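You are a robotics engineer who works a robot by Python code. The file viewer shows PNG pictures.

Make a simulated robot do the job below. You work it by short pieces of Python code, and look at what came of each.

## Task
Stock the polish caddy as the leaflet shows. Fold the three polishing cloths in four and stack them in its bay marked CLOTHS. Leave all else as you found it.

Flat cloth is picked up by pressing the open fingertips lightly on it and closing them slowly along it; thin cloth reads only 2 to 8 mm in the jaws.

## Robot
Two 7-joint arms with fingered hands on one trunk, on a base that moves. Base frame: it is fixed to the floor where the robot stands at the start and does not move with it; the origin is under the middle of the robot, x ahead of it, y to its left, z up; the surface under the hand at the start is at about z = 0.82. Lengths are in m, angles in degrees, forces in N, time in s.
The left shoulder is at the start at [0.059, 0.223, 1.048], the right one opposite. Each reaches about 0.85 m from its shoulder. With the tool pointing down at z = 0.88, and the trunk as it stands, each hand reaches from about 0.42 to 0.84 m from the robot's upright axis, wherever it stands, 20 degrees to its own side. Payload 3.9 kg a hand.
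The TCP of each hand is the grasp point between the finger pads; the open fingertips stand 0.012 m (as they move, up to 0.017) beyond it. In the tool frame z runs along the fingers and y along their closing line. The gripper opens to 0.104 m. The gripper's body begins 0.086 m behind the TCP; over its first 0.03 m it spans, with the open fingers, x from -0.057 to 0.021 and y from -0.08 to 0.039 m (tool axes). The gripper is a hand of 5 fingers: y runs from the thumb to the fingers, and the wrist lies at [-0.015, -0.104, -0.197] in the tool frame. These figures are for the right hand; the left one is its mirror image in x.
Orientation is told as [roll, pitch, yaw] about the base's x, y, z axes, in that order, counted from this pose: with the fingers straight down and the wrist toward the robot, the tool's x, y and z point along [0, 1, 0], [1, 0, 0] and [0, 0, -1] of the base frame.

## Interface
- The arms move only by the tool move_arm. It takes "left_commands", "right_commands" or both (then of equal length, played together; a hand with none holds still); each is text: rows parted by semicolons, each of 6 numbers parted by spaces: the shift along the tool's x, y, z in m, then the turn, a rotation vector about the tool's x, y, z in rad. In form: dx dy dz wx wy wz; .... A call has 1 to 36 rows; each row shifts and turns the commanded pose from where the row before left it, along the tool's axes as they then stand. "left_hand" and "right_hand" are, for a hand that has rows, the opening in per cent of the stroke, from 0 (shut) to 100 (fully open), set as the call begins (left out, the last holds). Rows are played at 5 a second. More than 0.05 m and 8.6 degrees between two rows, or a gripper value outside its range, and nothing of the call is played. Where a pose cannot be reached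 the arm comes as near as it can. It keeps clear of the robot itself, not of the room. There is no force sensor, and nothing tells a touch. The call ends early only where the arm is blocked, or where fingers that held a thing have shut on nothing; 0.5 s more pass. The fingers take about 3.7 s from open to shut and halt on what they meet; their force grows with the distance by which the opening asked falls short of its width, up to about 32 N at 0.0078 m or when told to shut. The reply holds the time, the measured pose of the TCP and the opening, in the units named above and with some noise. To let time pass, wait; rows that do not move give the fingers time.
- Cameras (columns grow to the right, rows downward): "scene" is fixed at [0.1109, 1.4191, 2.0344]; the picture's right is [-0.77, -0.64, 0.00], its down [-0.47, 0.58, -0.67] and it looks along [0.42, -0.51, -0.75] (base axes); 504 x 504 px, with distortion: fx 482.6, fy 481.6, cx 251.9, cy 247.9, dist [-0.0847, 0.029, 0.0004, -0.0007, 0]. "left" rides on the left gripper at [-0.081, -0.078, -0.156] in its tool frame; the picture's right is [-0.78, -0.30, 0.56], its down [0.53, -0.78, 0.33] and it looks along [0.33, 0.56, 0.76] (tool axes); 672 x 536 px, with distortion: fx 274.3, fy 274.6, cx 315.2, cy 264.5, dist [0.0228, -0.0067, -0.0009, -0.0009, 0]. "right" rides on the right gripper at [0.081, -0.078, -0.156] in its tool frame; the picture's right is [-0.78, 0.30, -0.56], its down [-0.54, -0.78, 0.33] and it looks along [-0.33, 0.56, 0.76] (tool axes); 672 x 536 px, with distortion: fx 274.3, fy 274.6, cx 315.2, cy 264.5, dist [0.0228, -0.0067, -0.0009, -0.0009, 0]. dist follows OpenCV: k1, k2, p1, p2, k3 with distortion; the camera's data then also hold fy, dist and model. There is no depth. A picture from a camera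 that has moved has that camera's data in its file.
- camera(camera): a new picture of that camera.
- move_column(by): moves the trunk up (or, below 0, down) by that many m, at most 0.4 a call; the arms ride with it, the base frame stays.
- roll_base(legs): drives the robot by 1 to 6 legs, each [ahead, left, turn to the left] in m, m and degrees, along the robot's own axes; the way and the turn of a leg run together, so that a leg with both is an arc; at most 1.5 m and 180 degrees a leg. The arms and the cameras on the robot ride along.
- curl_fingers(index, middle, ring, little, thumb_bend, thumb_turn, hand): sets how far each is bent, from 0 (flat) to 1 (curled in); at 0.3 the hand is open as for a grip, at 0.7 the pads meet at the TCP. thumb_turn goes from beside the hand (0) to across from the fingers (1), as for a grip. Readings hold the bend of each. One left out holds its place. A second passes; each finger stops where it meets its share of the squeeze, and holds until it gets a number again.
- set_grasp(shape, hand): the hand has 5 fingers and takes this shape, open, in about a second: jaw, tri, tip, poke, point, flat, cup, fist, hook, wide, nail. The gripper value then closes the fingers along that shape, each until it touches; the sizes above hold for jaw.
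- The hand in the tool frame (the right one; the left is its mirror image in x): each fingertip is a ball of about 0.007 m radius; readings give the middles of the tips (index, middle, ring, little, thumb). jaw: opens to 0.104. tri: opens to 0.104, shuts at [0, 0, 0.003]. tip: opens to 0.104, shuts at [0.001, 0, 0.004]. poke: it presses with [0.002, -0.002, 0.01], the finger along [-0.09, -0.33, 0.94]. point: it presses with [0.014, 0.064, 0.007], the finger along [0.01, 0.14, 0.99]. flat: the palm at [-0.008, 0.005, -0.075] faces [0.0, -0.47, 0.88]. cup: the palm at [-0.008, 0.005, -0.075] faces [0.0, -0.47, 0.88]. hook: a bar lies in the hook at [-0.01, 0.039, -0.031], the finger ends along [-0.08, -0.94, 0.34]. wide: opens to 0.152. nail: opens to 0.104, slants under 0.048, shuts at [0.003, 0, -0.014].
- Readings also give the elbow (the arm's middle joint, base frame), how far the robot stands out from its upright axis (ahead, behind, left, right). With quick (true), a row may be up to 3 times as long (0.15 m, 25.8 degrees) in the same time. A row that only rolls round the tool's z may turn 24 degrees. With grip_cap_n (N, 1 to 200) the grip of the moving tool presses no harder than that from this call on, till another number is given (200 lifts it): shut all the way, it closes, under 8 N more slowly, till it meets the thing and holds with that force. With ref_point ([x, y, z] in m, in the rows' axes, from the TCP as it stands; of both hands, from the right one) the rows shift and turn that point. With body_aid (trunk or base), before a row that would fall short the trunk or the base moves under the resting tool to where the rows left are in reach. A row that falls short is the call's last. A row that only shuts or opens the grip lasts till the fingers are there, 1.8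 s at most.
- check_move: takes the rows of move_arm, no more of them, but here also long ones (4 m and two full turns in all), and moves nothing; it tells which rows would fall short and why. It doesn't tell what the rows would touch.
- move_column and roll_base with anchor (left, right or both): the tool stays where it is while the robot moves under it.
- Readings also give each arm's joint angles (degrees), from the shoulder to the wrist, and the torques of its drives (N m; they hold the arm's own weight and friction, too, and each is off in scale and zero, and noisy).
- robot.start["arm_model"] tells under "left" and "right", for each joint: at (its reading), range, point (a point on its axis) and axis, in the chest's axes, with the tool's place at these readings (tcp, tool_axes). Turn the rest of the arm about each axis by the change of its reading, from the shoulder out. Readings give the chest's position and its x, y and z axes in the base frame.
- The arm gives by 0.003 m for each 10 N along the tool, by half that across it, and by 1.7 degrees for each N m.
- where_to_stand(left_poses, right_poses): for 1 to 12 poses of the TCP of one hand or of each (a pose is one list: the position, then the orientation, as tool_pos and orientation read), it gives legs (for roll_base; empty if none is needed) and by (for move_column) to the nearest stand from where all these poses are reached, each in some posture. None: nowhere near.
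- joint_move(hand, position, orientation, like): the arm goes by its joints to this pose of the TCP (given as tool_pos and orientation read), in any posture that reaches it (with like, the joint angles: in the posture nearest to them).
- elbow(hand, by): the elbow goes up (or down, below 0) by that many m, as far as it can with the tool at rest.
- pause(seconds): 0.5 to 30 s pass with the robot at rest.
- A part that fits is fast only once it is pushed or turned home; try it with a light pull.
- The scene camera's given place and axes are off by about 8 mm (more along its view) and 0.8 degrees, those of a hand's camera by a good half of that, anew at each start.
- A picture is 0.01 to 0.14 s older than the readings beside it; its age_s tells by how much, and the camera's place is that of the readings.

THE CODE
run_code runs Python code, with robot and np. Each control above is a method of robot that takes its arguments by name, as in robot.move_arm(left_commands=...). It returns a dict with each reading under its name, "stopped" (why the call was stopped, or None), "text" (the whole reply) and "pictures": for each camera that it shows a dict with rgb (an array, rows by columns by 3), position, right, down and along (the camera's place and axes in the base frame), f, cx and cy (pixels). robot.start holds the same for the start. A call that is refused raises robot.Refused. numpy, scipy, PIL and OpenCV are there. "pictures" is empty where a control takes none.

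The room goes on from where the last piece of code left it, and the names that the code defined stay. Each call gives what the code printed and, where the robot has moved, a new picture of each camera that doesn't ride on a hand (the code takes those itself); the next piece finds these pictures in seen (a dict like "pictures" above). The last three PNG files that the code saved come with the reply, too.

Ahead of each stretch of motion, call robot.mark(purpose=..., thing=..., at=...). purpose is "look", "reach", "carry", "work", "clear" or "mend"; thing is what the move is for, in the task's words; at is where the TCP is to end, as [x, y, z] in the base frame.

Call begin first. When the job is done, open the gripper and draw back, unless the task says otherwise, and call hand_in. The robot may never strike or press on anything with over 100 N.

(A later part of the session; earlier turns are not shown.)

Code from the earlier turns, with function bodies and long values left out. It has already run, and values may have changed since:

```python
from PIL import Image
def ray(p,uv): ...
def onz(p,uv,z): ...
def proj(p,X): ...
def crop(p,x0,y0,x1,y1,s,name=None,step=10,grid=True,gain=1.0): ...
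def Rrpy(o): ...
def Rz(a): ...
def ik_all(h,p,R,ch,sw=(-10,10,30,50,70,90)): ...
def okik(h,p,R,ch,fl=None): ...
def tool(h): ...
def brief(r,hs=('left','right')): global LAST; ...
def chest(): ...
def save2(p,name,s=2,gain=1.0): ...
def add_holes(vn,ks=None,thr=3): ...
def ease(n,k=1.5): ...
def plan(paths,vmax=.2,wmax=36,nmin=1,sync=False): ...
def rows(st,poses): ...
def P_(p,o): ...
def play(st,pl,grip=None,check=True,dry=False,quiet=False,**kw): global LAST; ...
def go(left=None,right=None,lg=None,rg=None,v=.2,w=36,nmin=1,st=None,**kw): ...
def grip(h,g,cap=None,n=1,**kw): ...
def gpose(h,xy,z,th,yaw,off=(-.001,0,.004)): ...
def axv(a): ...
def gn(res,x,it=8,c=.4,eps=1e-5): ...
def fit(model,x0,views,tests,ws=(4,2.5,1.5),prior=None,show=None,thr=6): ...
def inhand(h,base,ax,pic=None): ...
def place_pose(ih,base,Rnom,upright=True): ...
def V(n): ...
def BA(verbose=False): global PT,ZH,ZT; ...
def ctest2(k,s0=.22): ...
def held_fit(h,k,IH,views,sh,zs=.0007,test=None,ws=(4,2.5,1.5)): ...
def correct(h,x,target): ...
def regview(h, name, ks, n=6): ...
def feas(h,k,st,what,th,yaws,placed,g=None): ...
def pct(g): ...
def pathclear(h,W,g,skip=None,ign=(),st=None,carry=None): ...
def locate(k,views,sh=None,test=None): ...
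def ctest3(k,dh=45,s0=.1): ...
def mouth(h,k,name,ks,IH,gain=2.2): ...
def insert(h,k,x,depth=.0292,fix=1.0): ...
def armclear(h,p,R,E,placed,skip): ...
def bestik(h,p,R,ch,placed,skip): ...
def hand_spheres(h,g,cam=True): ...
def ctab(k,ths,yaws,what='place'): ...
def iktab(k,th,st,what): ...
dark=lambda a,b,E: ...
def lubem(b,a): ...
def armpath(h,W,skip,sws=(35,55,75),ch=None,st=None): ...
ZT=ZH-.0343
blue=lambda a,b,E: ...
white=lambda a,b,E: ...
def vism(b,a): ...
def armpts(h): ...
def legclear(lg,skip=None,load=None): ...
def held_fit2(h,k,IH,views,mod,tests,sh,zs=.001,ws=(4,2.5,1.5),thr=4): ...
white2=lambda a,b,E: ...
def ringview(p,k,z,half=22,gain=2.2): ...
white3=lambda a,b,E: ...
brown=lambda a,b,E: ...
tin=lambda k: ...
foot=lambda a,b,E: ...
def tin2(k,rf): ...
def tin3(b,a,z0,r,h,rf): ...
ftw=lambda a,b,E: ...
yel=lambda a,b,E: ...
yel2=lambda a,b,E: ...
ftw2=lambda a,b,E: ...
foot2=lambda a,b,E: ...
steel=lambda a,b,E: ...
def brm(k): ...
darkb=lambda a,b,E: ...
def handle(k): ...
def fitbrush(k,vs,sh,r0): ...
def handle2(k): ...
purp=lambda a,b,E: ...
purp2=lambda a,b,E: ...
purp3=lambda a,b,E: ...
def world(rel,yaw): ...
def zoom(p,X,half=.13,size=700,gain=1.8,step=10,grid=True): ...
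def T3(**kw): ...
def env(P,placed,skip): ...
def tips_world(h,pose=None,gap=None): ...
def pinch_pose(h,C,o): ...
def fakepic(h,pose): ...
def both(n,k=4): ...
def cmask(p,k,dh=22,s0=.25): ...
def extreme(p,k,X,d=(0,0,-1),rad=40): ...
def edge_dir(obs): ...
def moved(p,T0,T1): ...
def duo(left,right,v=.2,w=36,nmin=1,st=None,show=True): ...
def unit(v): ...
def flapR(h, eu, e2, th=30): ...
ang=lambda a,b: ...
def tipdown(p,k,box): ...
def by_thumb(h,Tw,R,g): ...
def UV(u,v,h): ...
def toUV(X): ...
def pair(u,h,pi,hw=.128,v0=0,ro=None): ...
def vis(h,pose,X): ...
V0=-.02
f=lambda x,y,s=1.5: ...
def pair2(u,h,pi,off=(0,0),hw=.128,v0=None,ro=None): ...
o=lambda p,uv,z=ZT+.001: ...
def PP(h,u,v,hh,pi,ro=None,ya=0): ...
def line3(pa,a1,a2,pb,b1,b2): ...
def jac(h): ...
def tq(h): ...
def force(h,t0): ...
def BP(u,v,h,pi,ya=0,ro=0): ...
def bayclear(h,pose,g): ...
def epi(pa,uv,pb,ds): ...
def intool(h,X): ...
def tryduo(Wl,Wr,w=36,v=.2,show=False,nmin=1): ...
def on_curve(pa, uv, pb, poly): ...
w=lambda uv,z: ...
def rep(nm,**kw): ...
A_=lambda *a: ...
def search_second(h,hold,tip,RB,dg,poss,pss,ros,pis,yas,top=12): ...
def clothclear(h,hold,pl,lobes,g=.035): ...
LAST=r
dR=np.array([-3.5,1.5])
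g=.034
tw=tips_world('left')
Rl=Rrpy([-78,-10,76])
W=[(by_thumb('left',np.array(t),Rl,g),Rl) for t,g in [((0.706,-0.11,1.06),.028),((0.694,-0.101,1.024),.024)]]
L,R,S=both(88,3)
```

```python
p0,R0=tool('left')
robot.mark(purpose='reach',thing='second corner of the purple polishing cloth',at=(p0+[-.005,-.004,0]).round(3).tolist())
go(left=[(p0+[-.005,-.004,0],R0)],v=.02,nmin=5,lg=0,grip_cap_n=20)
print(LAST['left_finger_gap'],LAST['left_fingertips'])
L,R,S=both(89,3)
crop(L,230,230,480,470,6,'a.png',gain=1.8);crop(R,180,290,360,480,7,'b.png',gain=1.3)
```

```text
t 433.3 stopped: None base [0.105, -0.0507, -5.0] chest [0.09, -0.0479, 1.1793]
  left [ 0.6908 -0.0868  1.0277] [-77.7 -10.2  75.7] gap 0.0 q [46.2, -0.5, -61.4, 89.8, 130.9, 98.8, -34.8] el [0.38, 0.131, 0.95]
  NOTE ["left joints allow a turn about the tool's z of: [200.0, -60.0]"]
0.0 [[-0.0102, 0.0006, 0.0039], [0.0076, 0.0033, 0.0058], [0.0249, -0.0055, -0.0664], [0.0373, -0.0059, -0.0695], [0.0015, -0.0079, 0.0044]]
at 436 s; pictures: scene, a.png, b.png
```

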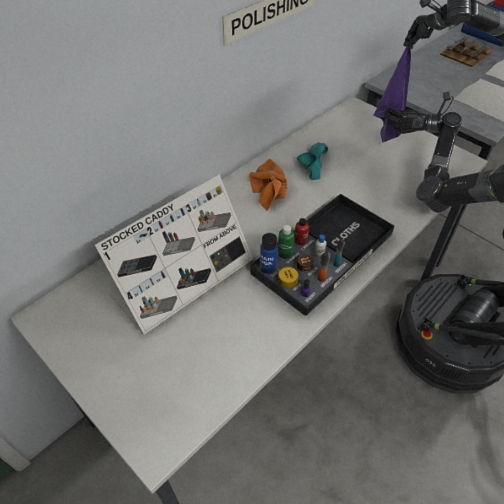

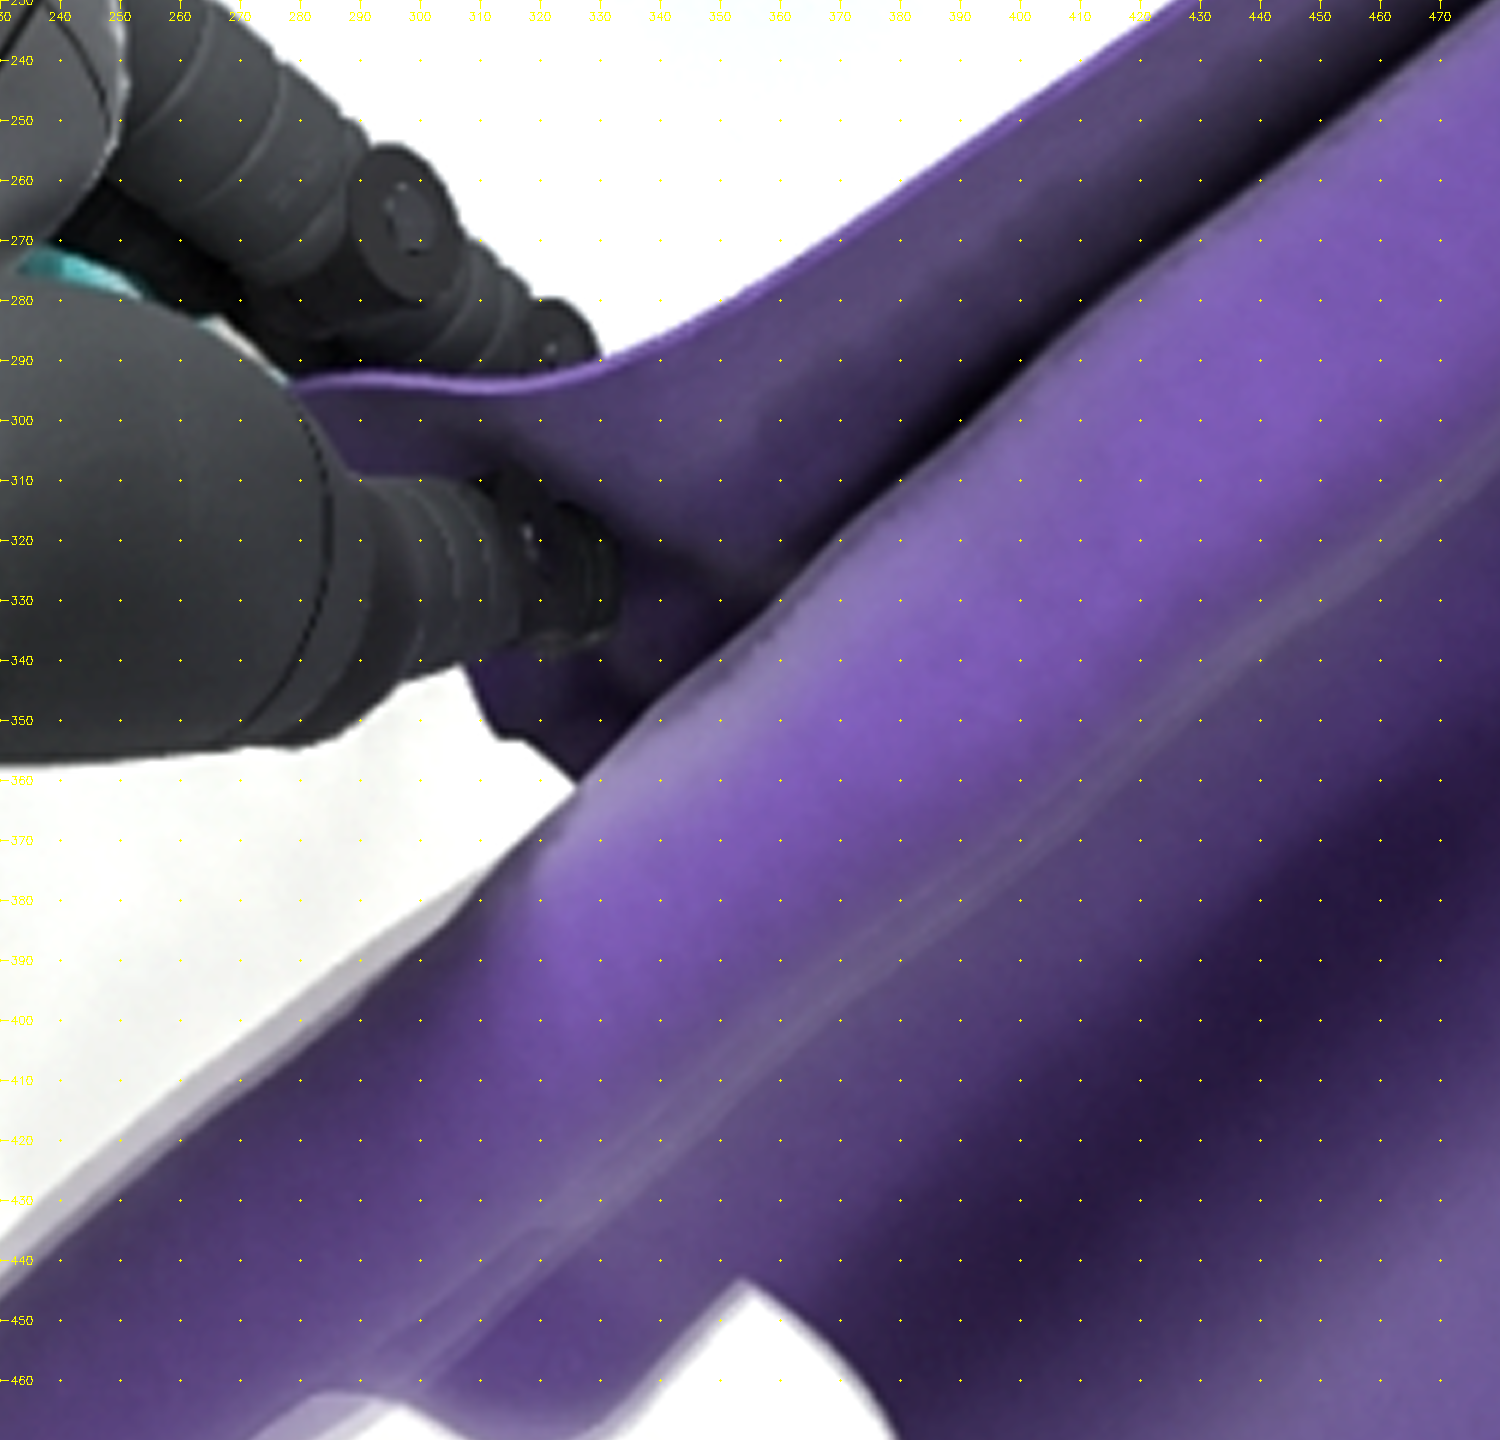

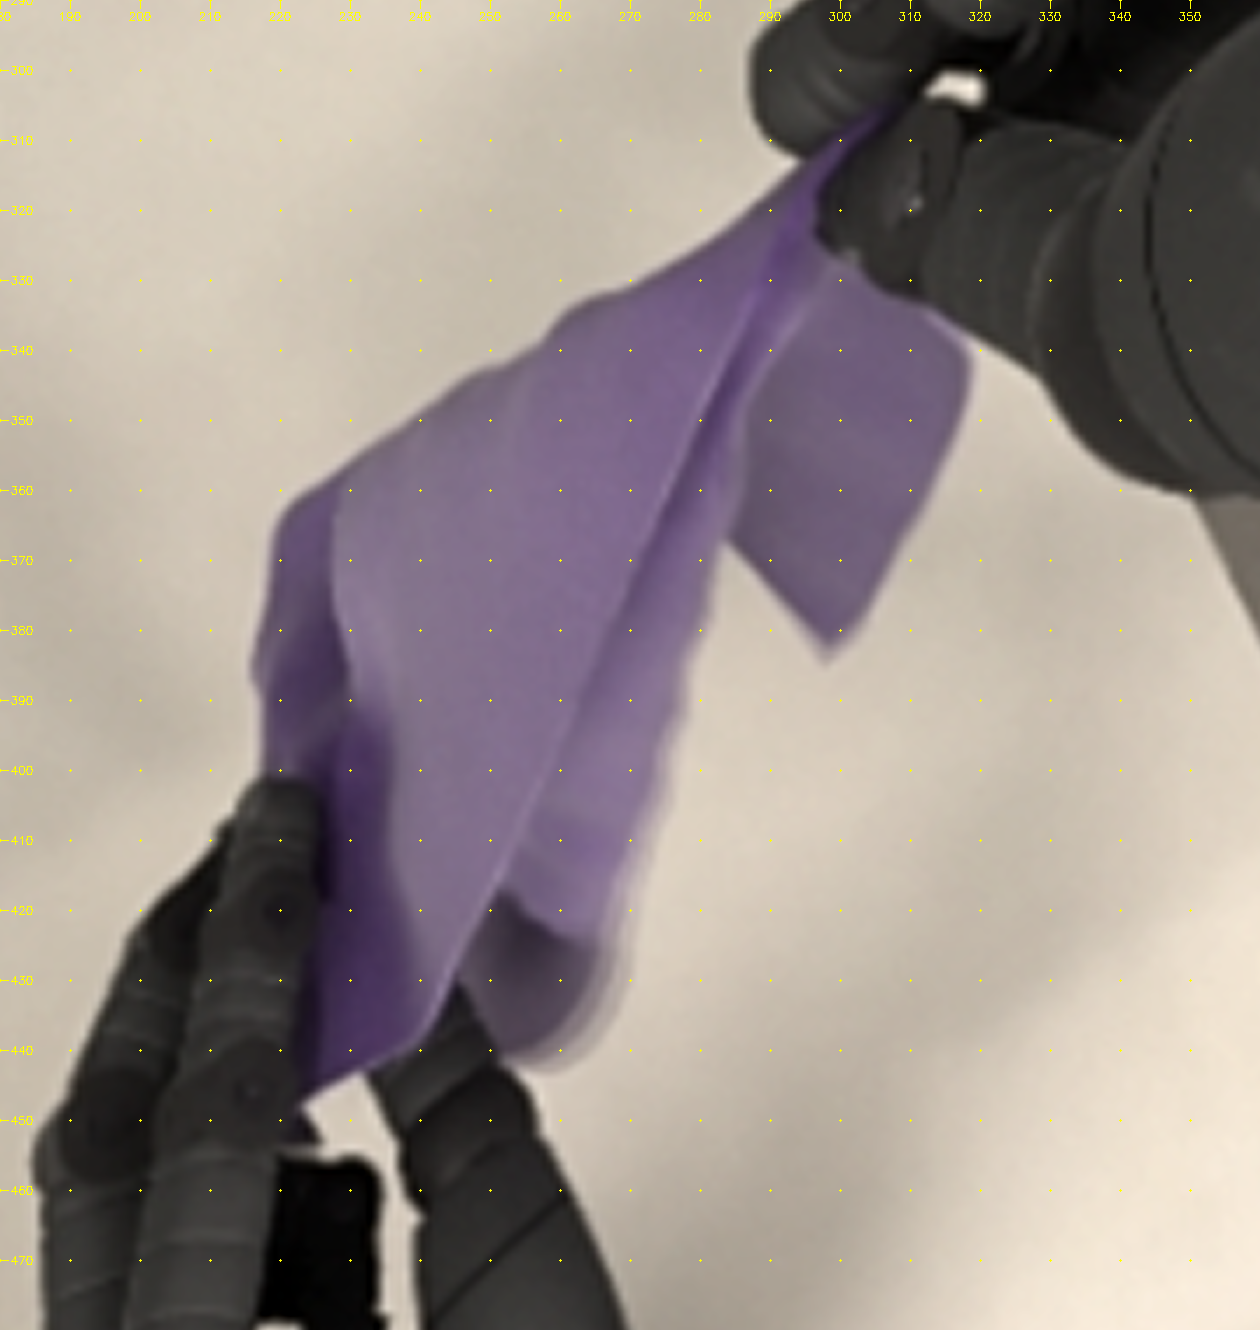

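```python
RO={'left':-5,'right':22}
print(toUV([0.365,-0.05,ZT]))
EL=PP('left',.44,V0+.123,.355,-8);ER=PP('right',.44,V0-.123,.372,-8);print(EL[0],ER[0])
Wl=[((0.655,-0.02,1.07),[-62,-8,48]),((0.60,0.0,1.125),[-35,-8,15]),EL]
Wr=[((0.665,-0.17,1.24),[21,-5,-33]),((0.60,-0.20,1.21),[22,-7,-16]),ER]
st,pl=duo(Wl,Wr,w=36,v=.14)
x=tryduo(Wl,Wr,w=36,v=.14)
```

```text
[0.2589 0.0234 0.    ]
[0.5518 0.0139 1.1807] [ 0.5303 -0.2328  1.1975]
dist [239, 235, 232, 230, 227, 222, 219, 217, 217, 218, 221, 226, 232, 239, 245, 248]
clear 107 rows 16
{'left': [13, 15, 18, 21, 21, 18, 17, 16, 16, 17, 18, 19, 20, 22, 23, 23], 'right': [14, 15, 18, 20, 23, 26, 29, 30, 30, 30, 30, 29, 27, 24, 23, 22]}
left hand would fall short: row 8, 9, 10, 11, 15, 16 (row 8: the arm would meet the robot's body; short by 0.014 m and 7.0 degrees; another posture of the arm reaches the rows 16 dist 0.217 0.248
at 437 s; pictures: scene
```

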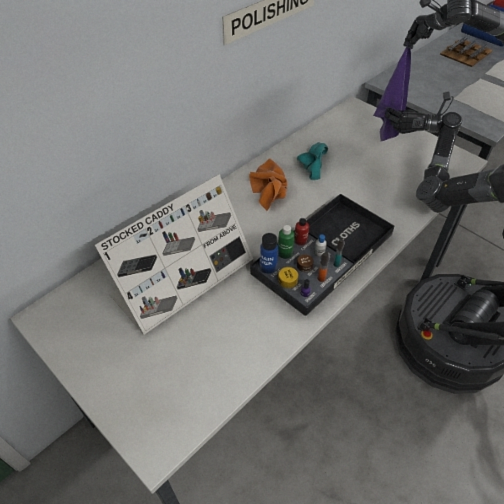

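```python
def test(Wl,Wr,w=36,v=.14):
    st,pl=duo(Wl,Wr,w=w,v=v,show=False);c=robot.check_move(**{h+'_commands':rows(st[h],pl[h]) for h in pl});ds=[np.linalg.norm(a[0]-b[0]) for a,b in zip(pl['left'],pl['right'])]
    print(len(ds),round(min(ds),3),round(max(ds),3),c['text'][:260]);return st,pl
for u_ in(.44,.48,.52):
  for v0 in(-.02,.02):
    EL=PP('left',u_,v0+.123,.355,-8);ER=PP('right',u_,v0-.123,.372,-8)
    Wl=[((0.69,-0.01,1.07),[-62,-8,42]),((0.66,0.03+v0,1.125),[-35,-8,8]),EL]
    Wr=[((0.69,-0.16,1.24),[21,-5,-33]),((0.65,-0.18+v0,1.21),[22,-7,-16]),ER]
    print(u_,v0);test(Wl,Wr)
```

```text
0.44 -0.02
17 0.226 0.249 left hand would fall short: row 7, 8, 9, 10, 11, 12 (row 7: the arm would meet the robot's body; short by 0.011 m and 7.0 degrees; another posture of the arm reaches the last pose; with body_aid the robot looks for a place from which the rows are in reach)
lef
0.44 0.02
17 0.218 0.248 left hand would fall short: row 6, 7, 8, 9, 10, 11, 12 (row 6: the arm would meet the robot's body; short by 0.004 m and 2.0 degrees; another posture of the arm reaches the last pose; with body_aid the robot looks for a place from which the rows are in reach)

0.48 -0.02
17 0.225 0.248 left hand would fall short: row 7, 8, 9, 10, 11, 12 (row 7: the arm would meet the robot's body; short by 0.009 m and 6.0 degrees; another posture of the arm reaches the last pose; with body_aid the robot looks for a place from which the rows are in reach)
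lef
0.48 0.02
17 0.221 0.248 left hand would fall short: row 6, 7, 8, 9, 10, 11, 12 (row 6: the arm would meet the robot's body; short by 0.004 m and 2.0 degrees; another posture of the arm reaches the last pose; with body_aid the robot looks for a place from which the rows are in reach)

0.52 -0.02
17 0.222 0.248 left hand would fall short: row 7, 8, 9, 10, 11, 12 (row 7: the arm would meet the robot's body; short by 0.009 m and 6.0 degrees; another posture of the arm reaches the last pose; with body_aid the robot looks for a place from which the rows are in reach)
lef
0.52 0.02
17 0.226 0.248 left hand would fall short: row 6, 7, 8, 9, 10, 11, 12 (row 6: the arm would meet the robot's body; short by 0.004 m and 2.0 degrees; another posture of the arm reaches the last pose; with body_aid the robot looks for a place from which the rows are in reach)
at 437 s; pictures: scene
```

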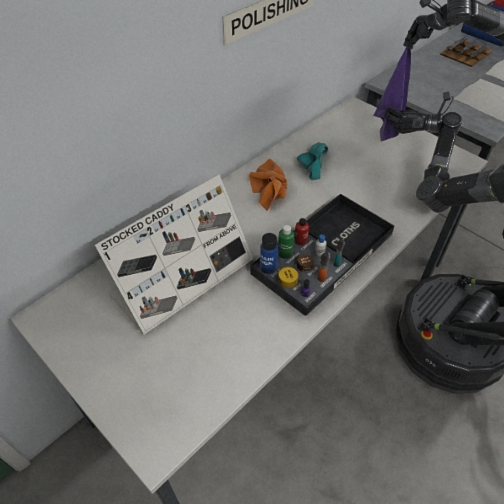

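```python
v0=-.02
EL=PP('left',.46,v0+.123,.355,-8);ER=PP('right',.46,v0-.123,.372,-8)
for o1,o2 in [([-80,-5,35],[-65,-5,0]),([-85,0,30],[-75,0,-5]),([-70,-20,40],[-45,-25,5]),([-70,10,40],[-45,5,5]),([-90,0,35],[-80,0,-5]),([-50,-10,60],[-20,-10,30])]:
    Wl=[((0.675,-0.02,1.06),o1),((0.64,0.005,1.10),o2),EL]
    Wr=[((0.68,-0.16,1.245),[21,-5,-36]),((0.64,-0.18,1.225),[22,-7,-22]),ER]
    print(o1,o2);test(Wl,Wr)
for s in ik_all('left',*tool('left'),chest()): print({k:(np.round(v,2) if not isinstance(v,(int,bool)) else v) for k,v in s.items()})
```

```text
[-80, -5, 35] [-65, -5, 0]
21 0.227 0.248 left hand would fall short: row 7, 8, 9, 10, 11, 12, 13, 14, 15, 16, 17, 18, 19, 20, 21 (row 7: joint 5 at its end (1 is at the shoulder); short by 0.009 m and 6.0 degrees; another posture of the arm reaches the last pose; with body_aid the robot looks for a p
[-85, 0, 30] [-75, 0, -5]
24 0.225 0.248 left hand would fall short: row 17 (row 17: joint 3 at its end (1 is at the shoulder); short by 0.011 m and 7.0 degrees; another posture of the arm reaches the last pose; with body_aid the robot looks for a place from which the rows are in reach)
left fingerti
[-70, -20, 40] [-45, -25, 5]
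18 0.229 0.248 left hand would fall short: row 7, 8, 9, 10, 11, 12, 13, 14, 15, 16, 17, 18 (row 7: joint 5 at its end (1 is at the shoulder); short by 0.004 m and 3.0 degrees; another posture of the arm reaches the last pose; with body_aid the robot looks for a place from wh
[-70, 10, 40] [-45, 5, 5]
20 0.229 0.248 left hand would fall short: row 6, 7, 8, 9, 10, 11, 12, 13, 19, 20 (row 6: joint 5 at its end (1 is at the shoulder); short by 0.003 m and 2.0 degrees; another posture of the arm reaches the last pose; with body_aid the robot looks for a place from which the r
[-90, 0, 35] [-80, 0, -5]
24 0.225 0.248 left hand would fall short: row 17, 18, 19, 20, 21, 22, 23, 24 (row 17: joint 3 at its end (1 is at the shoulder); short by 0.008 m and 6.0 degrees; another posture of the arm reaches the last pose; with body_aid the robot looks for a place from which the rows
[-50, -10, 60] [-20, -10, 30]
16 0.229 0.248 left hand would fall short: row 12, 13, 14, 15, 16 (row 12: the arm would meet the robot's body; short by 0.017 m and 7.0 degrees; another posture of the arm reaches the last pose; with body_aid the robot looks for a place from which the rows are in reach)
lef
{'q': array([ 21.79, -24.6 , -27.99,  90.06, -82.55, -64.54, 130.15]), 'mg': np.float64(-1.6), 'tc': np.float64(-0.01), 'E': array([0.25, 0.01, 0.91]), 'sw': -10, 'fl': 0, 'd': np.float64(0.47)}
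{'q': array([ 21.79, -24.6 , -27.99,  90.06,  97.45,  64.54, -49.85]), 'mg': np.float64(-1.6), 'tc': np.float64(-0.01), 'E': array([0.25, 0.01, 0.91]), 'sw': -10, 'fl': 1, 'd': np.float64(0.47)}
{'q': array([ 29.82, -13.32, -40.07,  90.06, -70.01, -78.74, 133.8 ]), 'mg': np.float64(9.68), 'tc': np.float64(0.03), 'E': array([0.3 , 0.07, 0.91]), 'sw': 10, 'fl': 0, 'd': np.float64(0.47)}
{'q': array([ 29.82, -13.32, -40.07,  90.06, 109.99,  78.74, -46.2 ]), 'mg': np.float64(9.68), 'tc': np.float64(0.03), 'E': array([0.3 , 0.07, 0.91]), 'sw': 10, 'fl': 1, 'd': np.float64(0.47)}
{'q': array([ 39.81,  -3.97, -53.27,  90.06, -56.87, -91.83, 140.34]), 'mg': np.float64(19.03), 'tc': np.float64(0.09), 'E': array([0.35, 0.11, 0.93]), 'sw': 30, 'fl': 0, 'd': np.float64(0.47)}
{'q': array([ 39.81,  -3.97, -53.27,  90.06, 123.13,  91.83, -39.66]), 'mg': np.float64(19.03), 'tc': np.float64(0.09), 'E': array([0.35, 0.11, 0.93]), 'sw': 30, 'fl': 1, 'd': np.float64(0.47)}
{'q': array([  51.64,    2.74,  -67.84,   90.06,  -41.93, -102.95,  149.91]), 'mg': np.float64(12.05), 'tc': np.float64(0.14), 'E': array([0.4 , 0.14, 0.97]), 'sw': 50, 'fl': 0, 'd': np.float64(0.47)}
{'q': array([ 51.64,   2.74, -67.84,  90.06, 138.07, 102.95, -30.09]), 'mg': np.float64(12.05), 'tc': np.float64(0.14), 'E': array([0.4 , 0.14, 0.97]), 'sw': 50, 'fl': 1, 'd': np.float64(0.47)}
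{'q': array([  64.85,    6.11,  -83.57,   90.06,  -24.49, -111.  ,  162.69]), 'mg': np.float64(4.0), 'tc': np.float64(0.18), 'E': array([0.44, 0.16, 1.03]), 'sw': 70, 'fl': 0, 'd': np.float64(0.47)}
{'q': array([ 64.85,   6.11, -83.57,  90.06, 155.51, 111.  , -17.31]), 'mg': np.float64(4.0), 'tc': np.float64(0.18), 'E': array([0.44, 0.16, 1.03]), 'sw': 70, 'fl': 1, 'd': np.float64(0.47)}
{'q': array([  78.51,    5.72,  -99.69,   90.06,   -4.81, -114.72,  178.04]), 'mg': np.float64(-6.04), 'tc': np.float64(0.2), 'E': array([0.47, 0.15, 1.1 ]), 'sw': 90, 'fl': 0, 'd': np.float64(0.47)}
{'q': array([ 78.51,   5.72, -99.69,  90.06, 175.19, 114.72,  -1.96]), 'mg': np.float64(-11.19), 'tc': np.float64(0.2), 'E': array([0.47, 0.15, 1.1 ]), 'sw': 90, 'fl': 1, 'd': np.float64(0.47)}
at 437 s; pictures: scene
```

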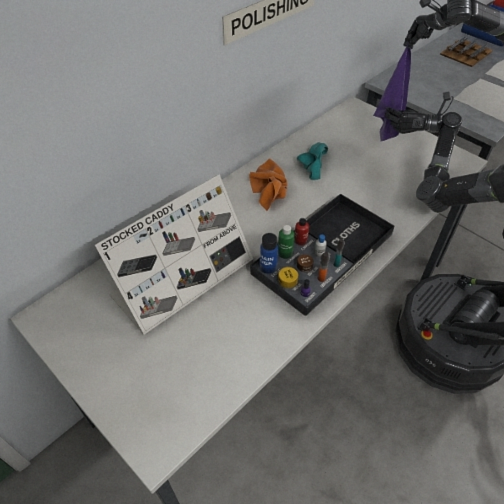

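```python
good=[]
for o2 in ([-98,0,-5],[-90,0,-12],[-100,0,-15],[-105,0,-5],[-95,10,-5],[-95,-10,-10],[-85,0,-20]):
  for o3 in ([-65,-5,-15],[-60,-5,-5]):
    Wl=[((0.67,-0.02,1.05),[-90,-5,35]),((0.63,0.02,1.08),o2),((0.60,0.025,1.125),o3),EL]
    Wr=[((0.68,-0.155,1.245),[21,-5,-38]),((0.65,-0.16,1.225),[22,-7,-26]),((0.60,-0.19,1.21),[22,-7,-15]),ER]
    print(o2,o3,end=' ');st,pl=duo(Wl,Wr,w=40,v=.14,show=False);c=robot.check_move(**{h+'_commands':rows(st[h],pl[h]) for h in pl});ds=[np.linalg.norm(a[0]-b[0]) for a,b in zip(pl['left'],pl['right'])]
    print(len(ds),round(min(ds),3),round(max(ds),3),c['text'][:130].replace('\n',' '))
```

```text
[-98, 0, -5] [-65, -5, -15] 25 0.229 0.248 every row is in reach left fingertips at the last pose, as now bent (base frame): [[0.571, 0.001, 1.177], [0.575, 0.018, 1.174], [
[-98, 0, -5] [-60, -5, -5] 24 0.231 0.248 every row is in reach left fingertips at the last pose, as now bent (base frame): [[0.571, 0.001, 1.177], [0.575, 0.018, 1.174], [
[-90, 0, -12] [-65, -5, -15] 24 0.229 0.248 every row is in reach left fingertips at the last pose, as now bent (base frame): [[0.571, 0.001, 1.177], [0.575, 0.019, 1.174], [
[-90, 0, -12] [-60, -5, -5] 24 0.23 0.248 every row is in reach left fingertips at the last pose, as now bent (base frame): [[0.571, 0.001, 1.177], [0.575, 0.018, 1.174], [
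[-100, 0, -15] [-65, -5, -15] 26 0.232 0.248 every row is in reach left fingertips at the last pose, as now bent (base frame): [[0.571, 0.001, 1.177], [0.575, 0.018, 1.174], [
[-100, 0, -15] [-60, -5, -5] 26 0.231 0.248 every row is in reach left fingertips at the last pose, as now bent (base frame): [[0.571, 0.001, 1.177], [0.575, 0.018, 1.174], [
[-105, 0, -5] [-65, -5, -15] 26 0.23 0.248 every row is in reach left fingertips at the last pose, as now bent (base frame): [[0.572, 0.001, 1.177], [0.575, 0.018, 1.174], [
[-105, 0, -5] [-60, -5, -5] 26 0.232 0.248 every row is in reach left fingertips at the last pose, as now bent (base frame): [[0.571, 0.001, 1.177], [0.575, 0.019, 1.174], [
[-95, 10, -5] [-65, -5, -15] 25 0.23 0.248 every row is in reach left fingertips at the last pose, as now bent (base frame): [[0.571, 0.001, 1.177], [0.575, 0.019, 1.174], [
[-95, 10, -5] [-60, -5, -5] 25 0.231 0.248 every row is in reach left fingertips at the last pose, as now bent (base frame): [[0.571, 0.001, 1.177], [0.575, 0.018, 1.174], [
[-95, -10, -10] [-65, -5, -15] 25 0.23 0.248 every row is in reach left fingertips at the last pose, as now bent (base frame): [[0.571, 0.001, 1.177], [0.575, 0.018, 1.174], [
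[-95, -10, -10] [-60, -5, -5] 25 0.231 0.248 every row is in reach left fingertips at the last pose, as now bent (base frame): [[0.571, 0.001, 1.177], [0.575, 0.019, 1.174], [
[-85, 0, -20] [-65, -5, -15] 25 0.23 0.248 every row is in reach left fingertips at the last pose, as now bent (base frame): [[0.571, 0.001, 1.177], [0.575, 0.018, 1.174], [
[-85, 0, -20] [-60, -5, -5] 25 0.231 0.248 every row is in reach left fingertips at the last pose, as now bent (base frame): [[0.571, 0.001, 1.177], [0.575, 0.018, 1.173], [
at 437 s; pictures: scene
```

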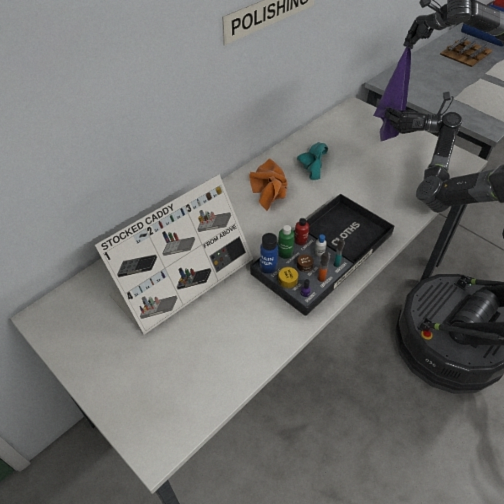

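```python
Wl=[((0.67,-0.02,1.05),[-90,-5,35]),((0.63,0.015,1.08),[-97,0,-7]),((0.60,0.02,1.125),[-62,-5,-9]),EL]
Wr=[((0.68,-0.155,1.245),[21,-5,-38]),((0.65,-0.16,1.225),[22,-7,-26]),((0.60,-0.19,1.21),[22,-7,-15]),ER]
x=tryduo(Wl,Wr,w=40,v=.14,show=True)
robot.mark(purpose='work',thing='spread the purple polishing cloth by two corners',at=EL[0].round(3).tolist())
play(*x);brief(robot.pause(seconds=2))
L,R,S=both(90,3)
save2(L,'a.png',1.5,1.3);save2(R,'b.png',1.5);crop(S,360,40,504,200,7,'c.png',gain=1.5)
```

```text
dist [241, 239, 237, 236, 235, 233, 231, 230, 229, 229, 230, 230, 229, 228, 227, 227, 227, 229, 231, 233, 237, 240, 244, 247, 248]
clear 107 rows 25
{'left': [15, 21, 21, 20, 20, 20, 22, 29, 30, 30, 30, 30, 30, 30, 30, 30, 29, 27, 25, 25, 25, 25, 26, 27, 25], 'right': [13, 14, 16, 18, 19, 21, 23, 25, 26, 28, 29, 30, 30, 30, 30, 30, 30, 30, 30, 30, 29, 28, 27, 26, 26]}
ok rows 25 dist 0.227 0.248
t 442.7 stopped: None base [0.105, -0.0507, -5.0] chest [0.0892, -0.0478, 1.1784]
  left [0.5711 0.0118 1.1792] [-5.  -8.1 -4.7] gap 0.0 q [127.4, 40.5, -95.2, 116.8, 78.7, -79.2, 80.6] el [0.379, 0.35, 1.327]
  right [ 0.5497 -0.2327  1.1968] [22.  -8.  -4.8] gap 0.0 q [104.7, 55.3, -68.2, 118.4, 79.0, -77.5, 71.6] el [0.28, -0.548, 1.229]
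  NOTE ["left joints allow a turn about the tool's z of: [210.0, -140.0]", "right joints allow a turn about the tool's z of: [150.0, -210.0]"]
t 445.4 stopped: None base [0.105, -0.0507, -5.0] chest [0.0892, -0.0478, 1.1784]
  left [0.5711 0.0119 1.1792] [-5.  -8.1 -4.7] gap 0.0 q [127.4, 40.4, -95.2, 116.8, 78.7, -79.3, 80.5] el [0.379, 0.349, 1.327]
  right [ 0.5498 -0.2328  1.1968] [22.  -8.  -4.8] gap 0.0 q [104.7, 55.4, -68.2, 118.6, 79.0, -77.5, 71.7] el [0.28, -0.548, 1.229]
at 445 s; pictures: scene, a.png, b.png, c.png
```

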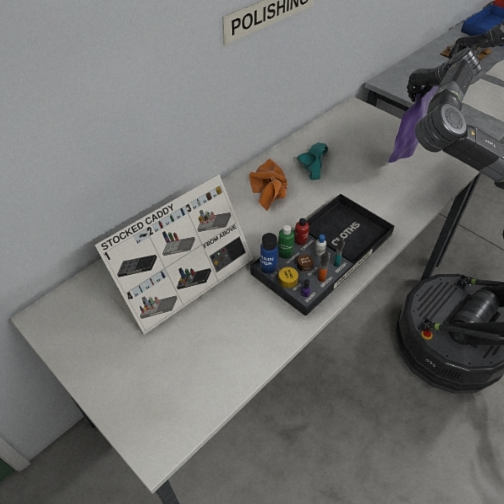

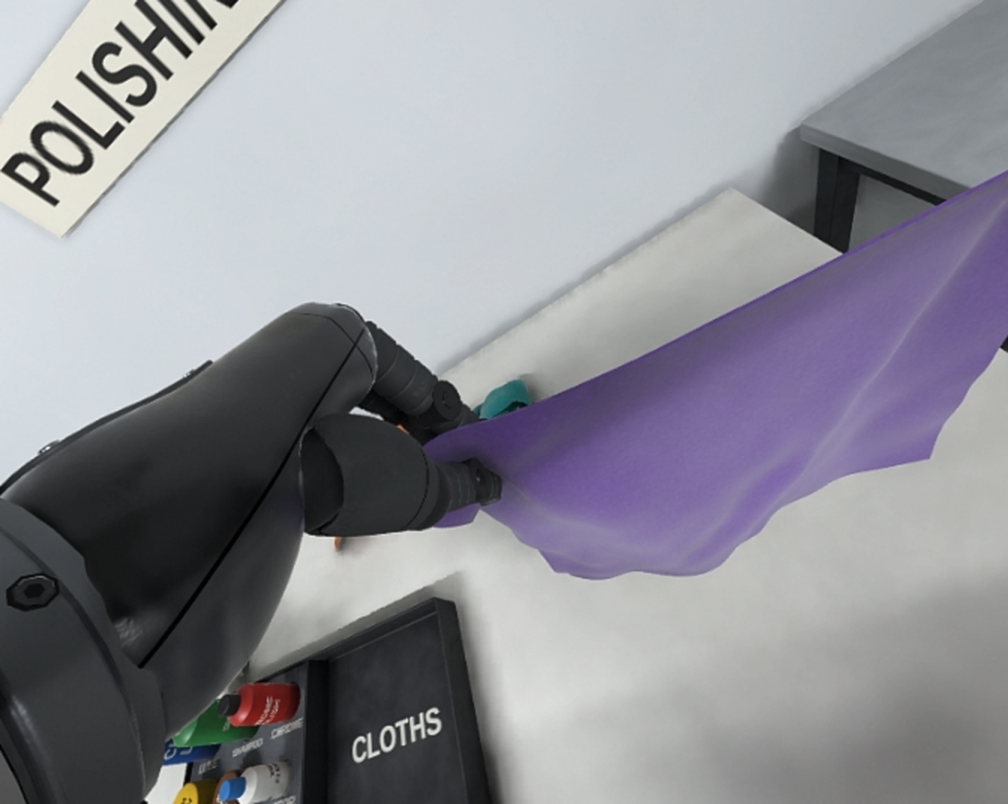

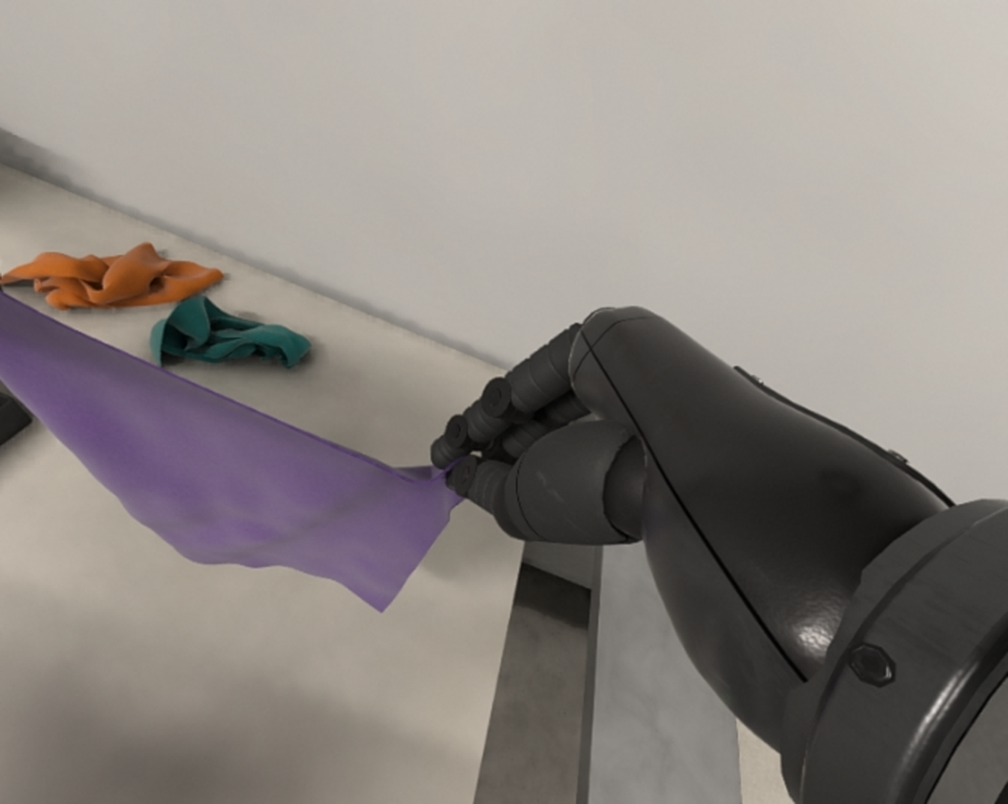

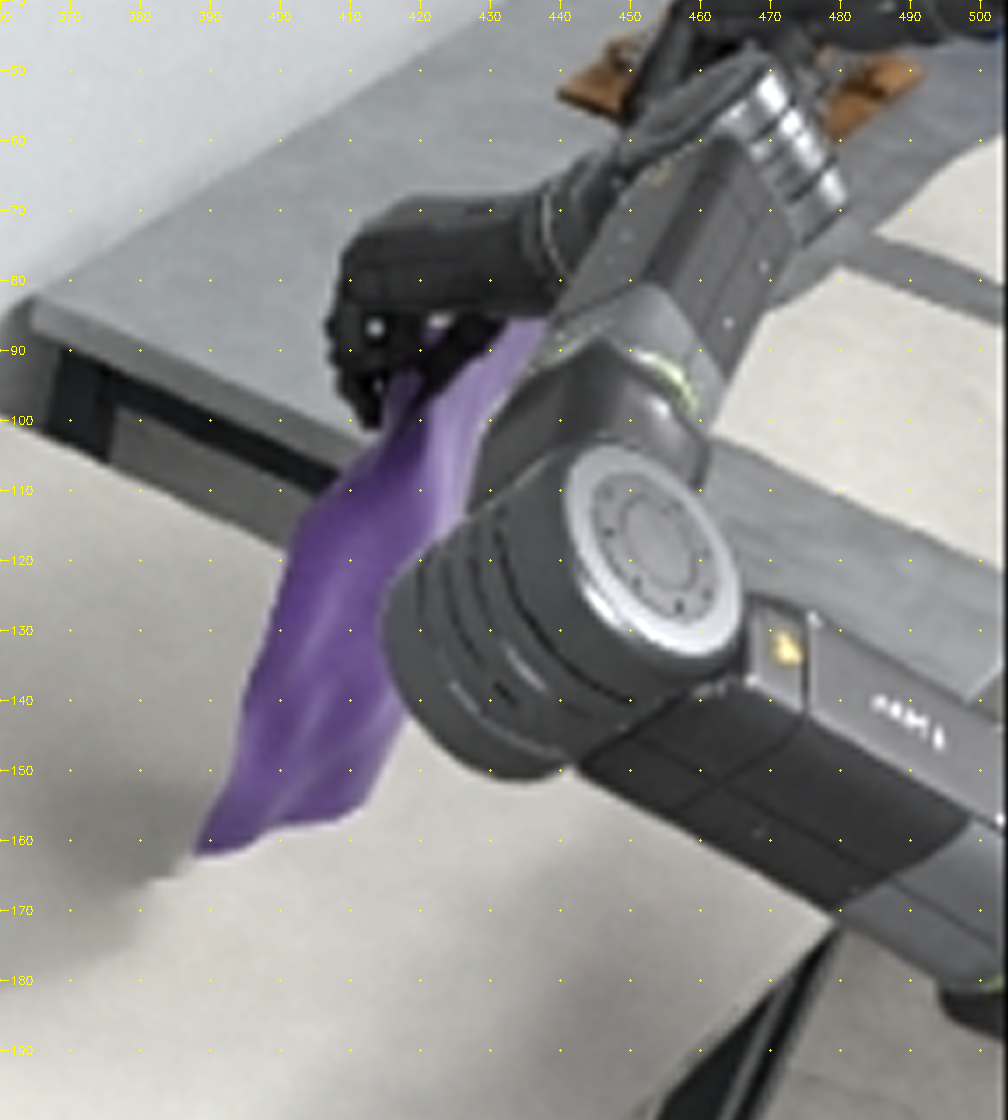

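```python
br=T3(L90=(620,305.5),R90=(254.7,407.3));print(toUV(br))
bl=T3(L90=(370,381),S90=(388,162));print(toUV(bl),proj(R,bl)*1.5)
print(np.linalg.norm(bl-br),np.linalg.norm(br-tool('right')[0]),np.linalg.norm(bl-tool('left')[0]))
# table front edge from the scene picture
Sx=V('S87')
for uv in [(440,212),(400,247),(300,347),(200,444),(155,489)]: print(uv,onz(Sx,np.array(uv,float),ZT))
crop(Sx,380,140,504,280,8,'a.png',gain=1.2)
```

```text
[ 0.5472 -0.2223  0.9154] [[-0.8, -0.8], [-0.3, 0.8]]
[ 0.4555 -0.1324  0.0931]
[0.5918 0.0636 0.9376] [[2.0, 3.3], [-1.1, -0.8]]
[0.475  0.1563 0.1154] [ 97.3598 470.2167]
0.29021228634928864 0.28162604861220963 0.24793268501019078
(440, 212) [0.356  0.0523 0.8222]
(400, 247) [0.39   0.2951 0.8222]
(300, 347) [0.4315 0.8104 0.8222]
(200, 444) [0.4635 1.1855 0.8222]
(155, 489) [0.4724 1.3296 0.8222]
at 445 s; pictures: a.png
```

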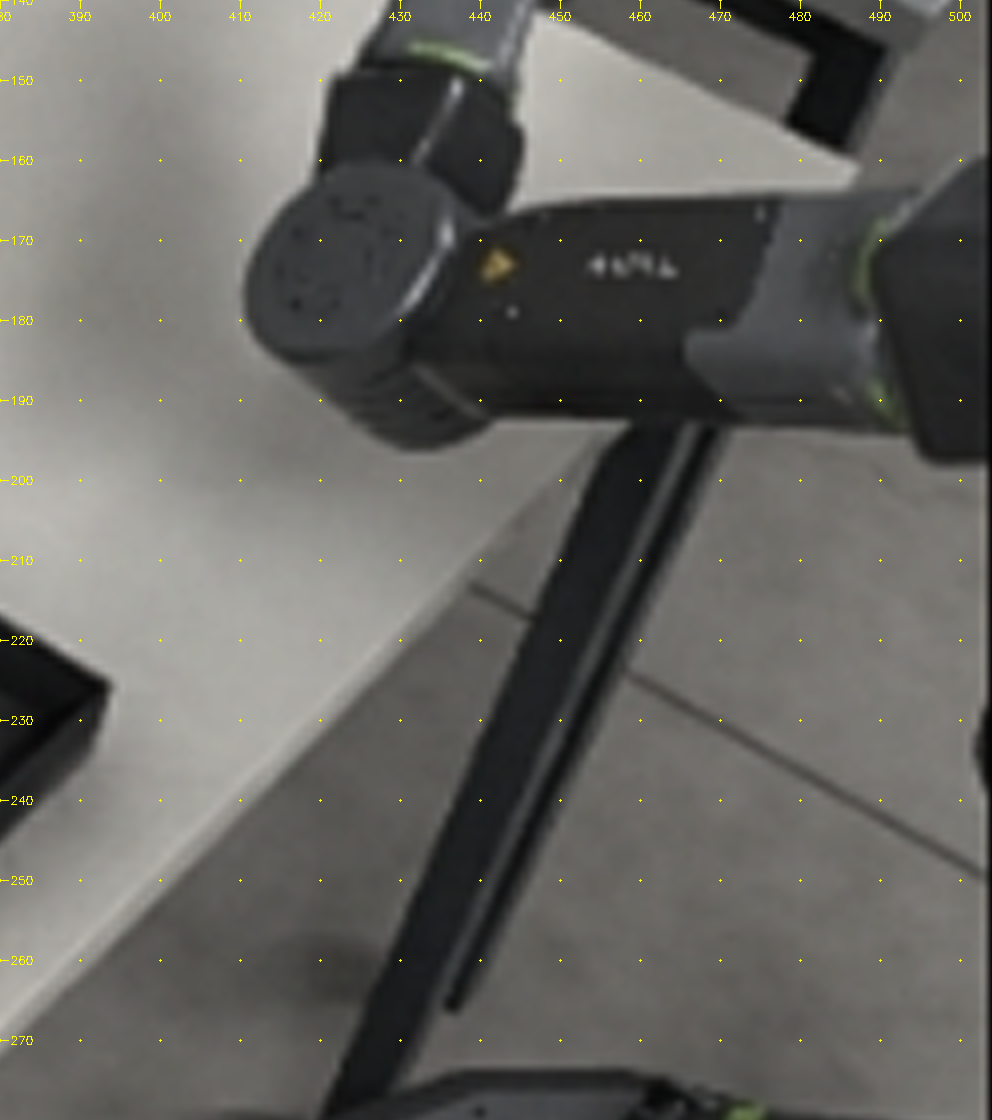

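```python
UE=0.50;HW=.124
def hands(u,h,pi,th,dl=.034,v0=None,hw=None):
    # th: direction of the cloth leaving the hands, 0 = straight down, 90 = away from the robot
    v0=V0 if v0 is None else v0;hw=hw or HW;t=np.radians(th)
    return PP('left',u+dl*np.sin(t),v0+hw,h-dl*np.cos(t),pi),PP('right',u,v0-hw,h,pi)
way=[(UE-.045,.25,-8,0),(UE+.02,.24,-6,-5),(UE+.085,.218,-5,-10),(UE+.135,.166,-5,-12),(UE+.175,.115,-5,-15),(UE+.13,.115,-10,0),(UE+.05,.075,-18,45),(UE-.01,.02,-22,85)]
for dz in (0,-.06,-.12):
    c=(chest()[0]+[0,0,dz],chest()[1])
    print(dz,[(round(okik('left',*a,c,0)),round(okik('right',*b,c,0))) for a,b in [hands(*w_) for w_ in way]])
lg=[-.241,0,0];legclear(lg)
```

```text
0 [(17, 15), (30, 30), (30, 30), (30, 30), (30, 30), (30, 30), (30, 30), (30, 28)]
-0.06 [(20, 19), (30, 30), (30, 30), (30, 30), (30, 30), (30, 30), (30, 30), (28, 21)]
-0.12 [(25, 25), (30, 30), (30, 30), (30, 30), (30, 30), (30, 30), (30, 29), (24, 17)]
leg [-0.241, 0, 0] clear (np.float64(0.30043410699160805), 'grey', np.float64(1.0))
at 445 s; pictures: none, as the robot has not moved
```

```python
robot.mark(purpose='carry',thing='purple polishing cloth to the table edge for the first fold',at=(tool('left')[0]+Rz(-5)@[-.241,0,0]).round(3).tolist())
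brief(robot.roll_base(legs=[lg]));brief(robot.pause(seconds=2))
L,R,S=both(91,3)
save2(L,'a.png',1.5,1.2);save2(R,'b.png',1.5)
```

```text
t 447.8 stopped: None base [-0.1364, -0.025, -4.9] chest [-0.1516, -0.0267, 1.1784]
  left [0.3316 0.0324 1.1795] [-4.8 -8.1 -4.6] gap 0.0 q [127.4, 40.4, -95.2, 116.8, 78.7, -79.3, 80.6] el [0.139, 0.37, 1.328]
  right [ 0.3098 -0.2115  1.1968] [22.  -8.  -4.8] gap 0.0 q [104.7, 55.5, -68.1, 118.6, 79.0, -77.5, 71.7] el [0.04, -0.527, 1.229]
t 450.5 stopped: None base [-0.1364, -0.025, -4.9] chest [-0.1504, -0.0268, 1.1784]
  left [0.3315 0.0327 1.1794] [-4.8 -8.1 -4.6] gap 0.0 q [127.4, 40.2, -95.3, 116.7, 78.6, -79.6, 80.6] el [0.14, 0.369, 1.328]
  right [ 0.31   -0.2114  1.1968] [22.  -8.  -4.8] gap 0.0 q [104.7, 55.4, -68.2, 118.6, 79.0, -77.5, 71.8] el [0.041, -0.527, 1.229]
at 451 s; pictures: scene, a.png, b.png
```

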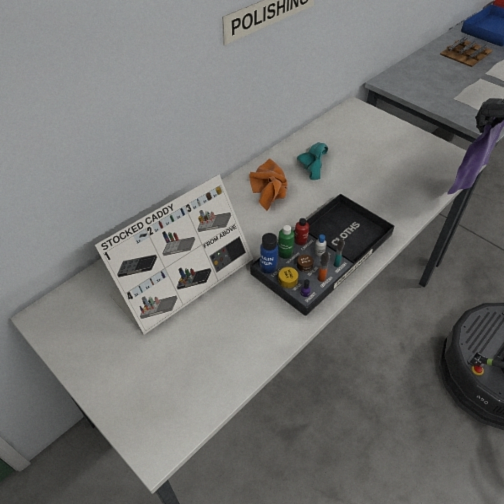

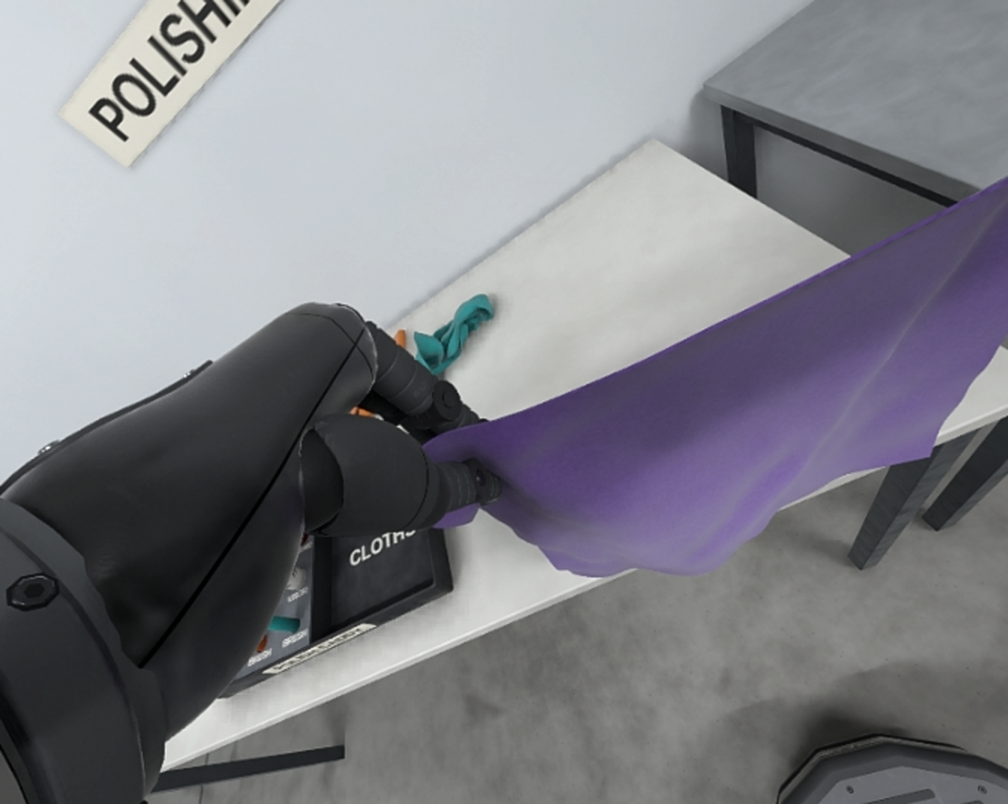

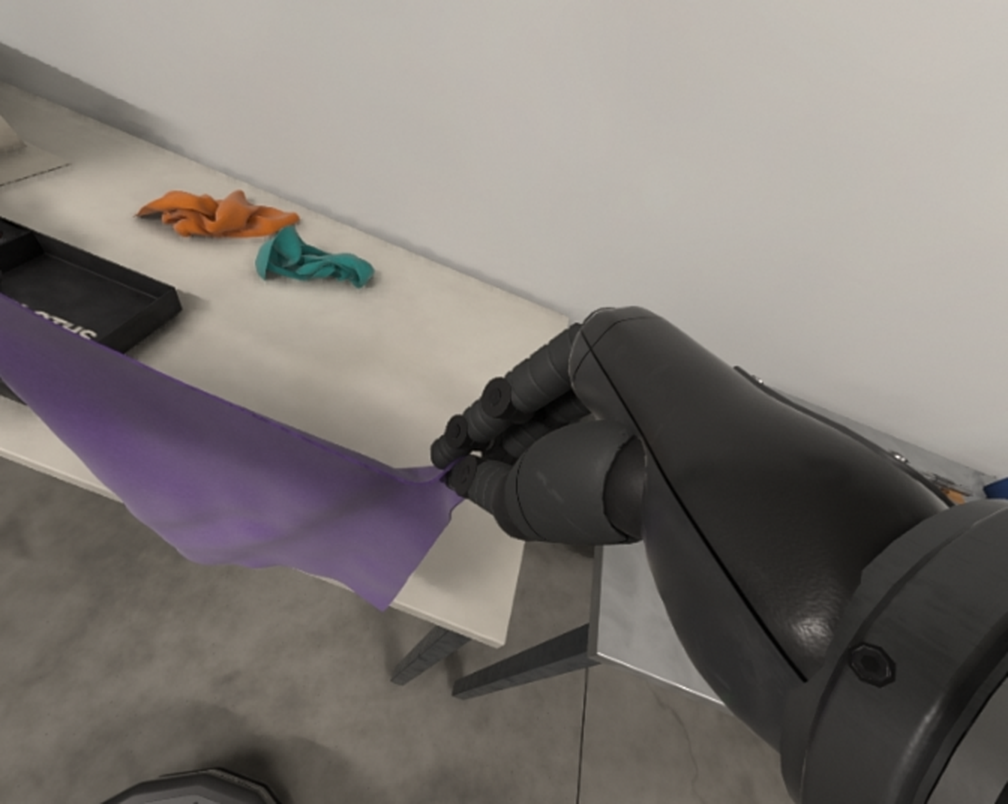

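```python
a=crop(L,100,370,440,520,4,None,gain=1.0,step=20);b=crop(R,240,370,360,450,8,None)
Image.fromarray(a).save('a.png');Image.fromarray(b).save('b.png');crop(R,0,280,100,350,10,'c.png')
```

```text
at 451 s; pictures: a.png, b.png, c.png
```

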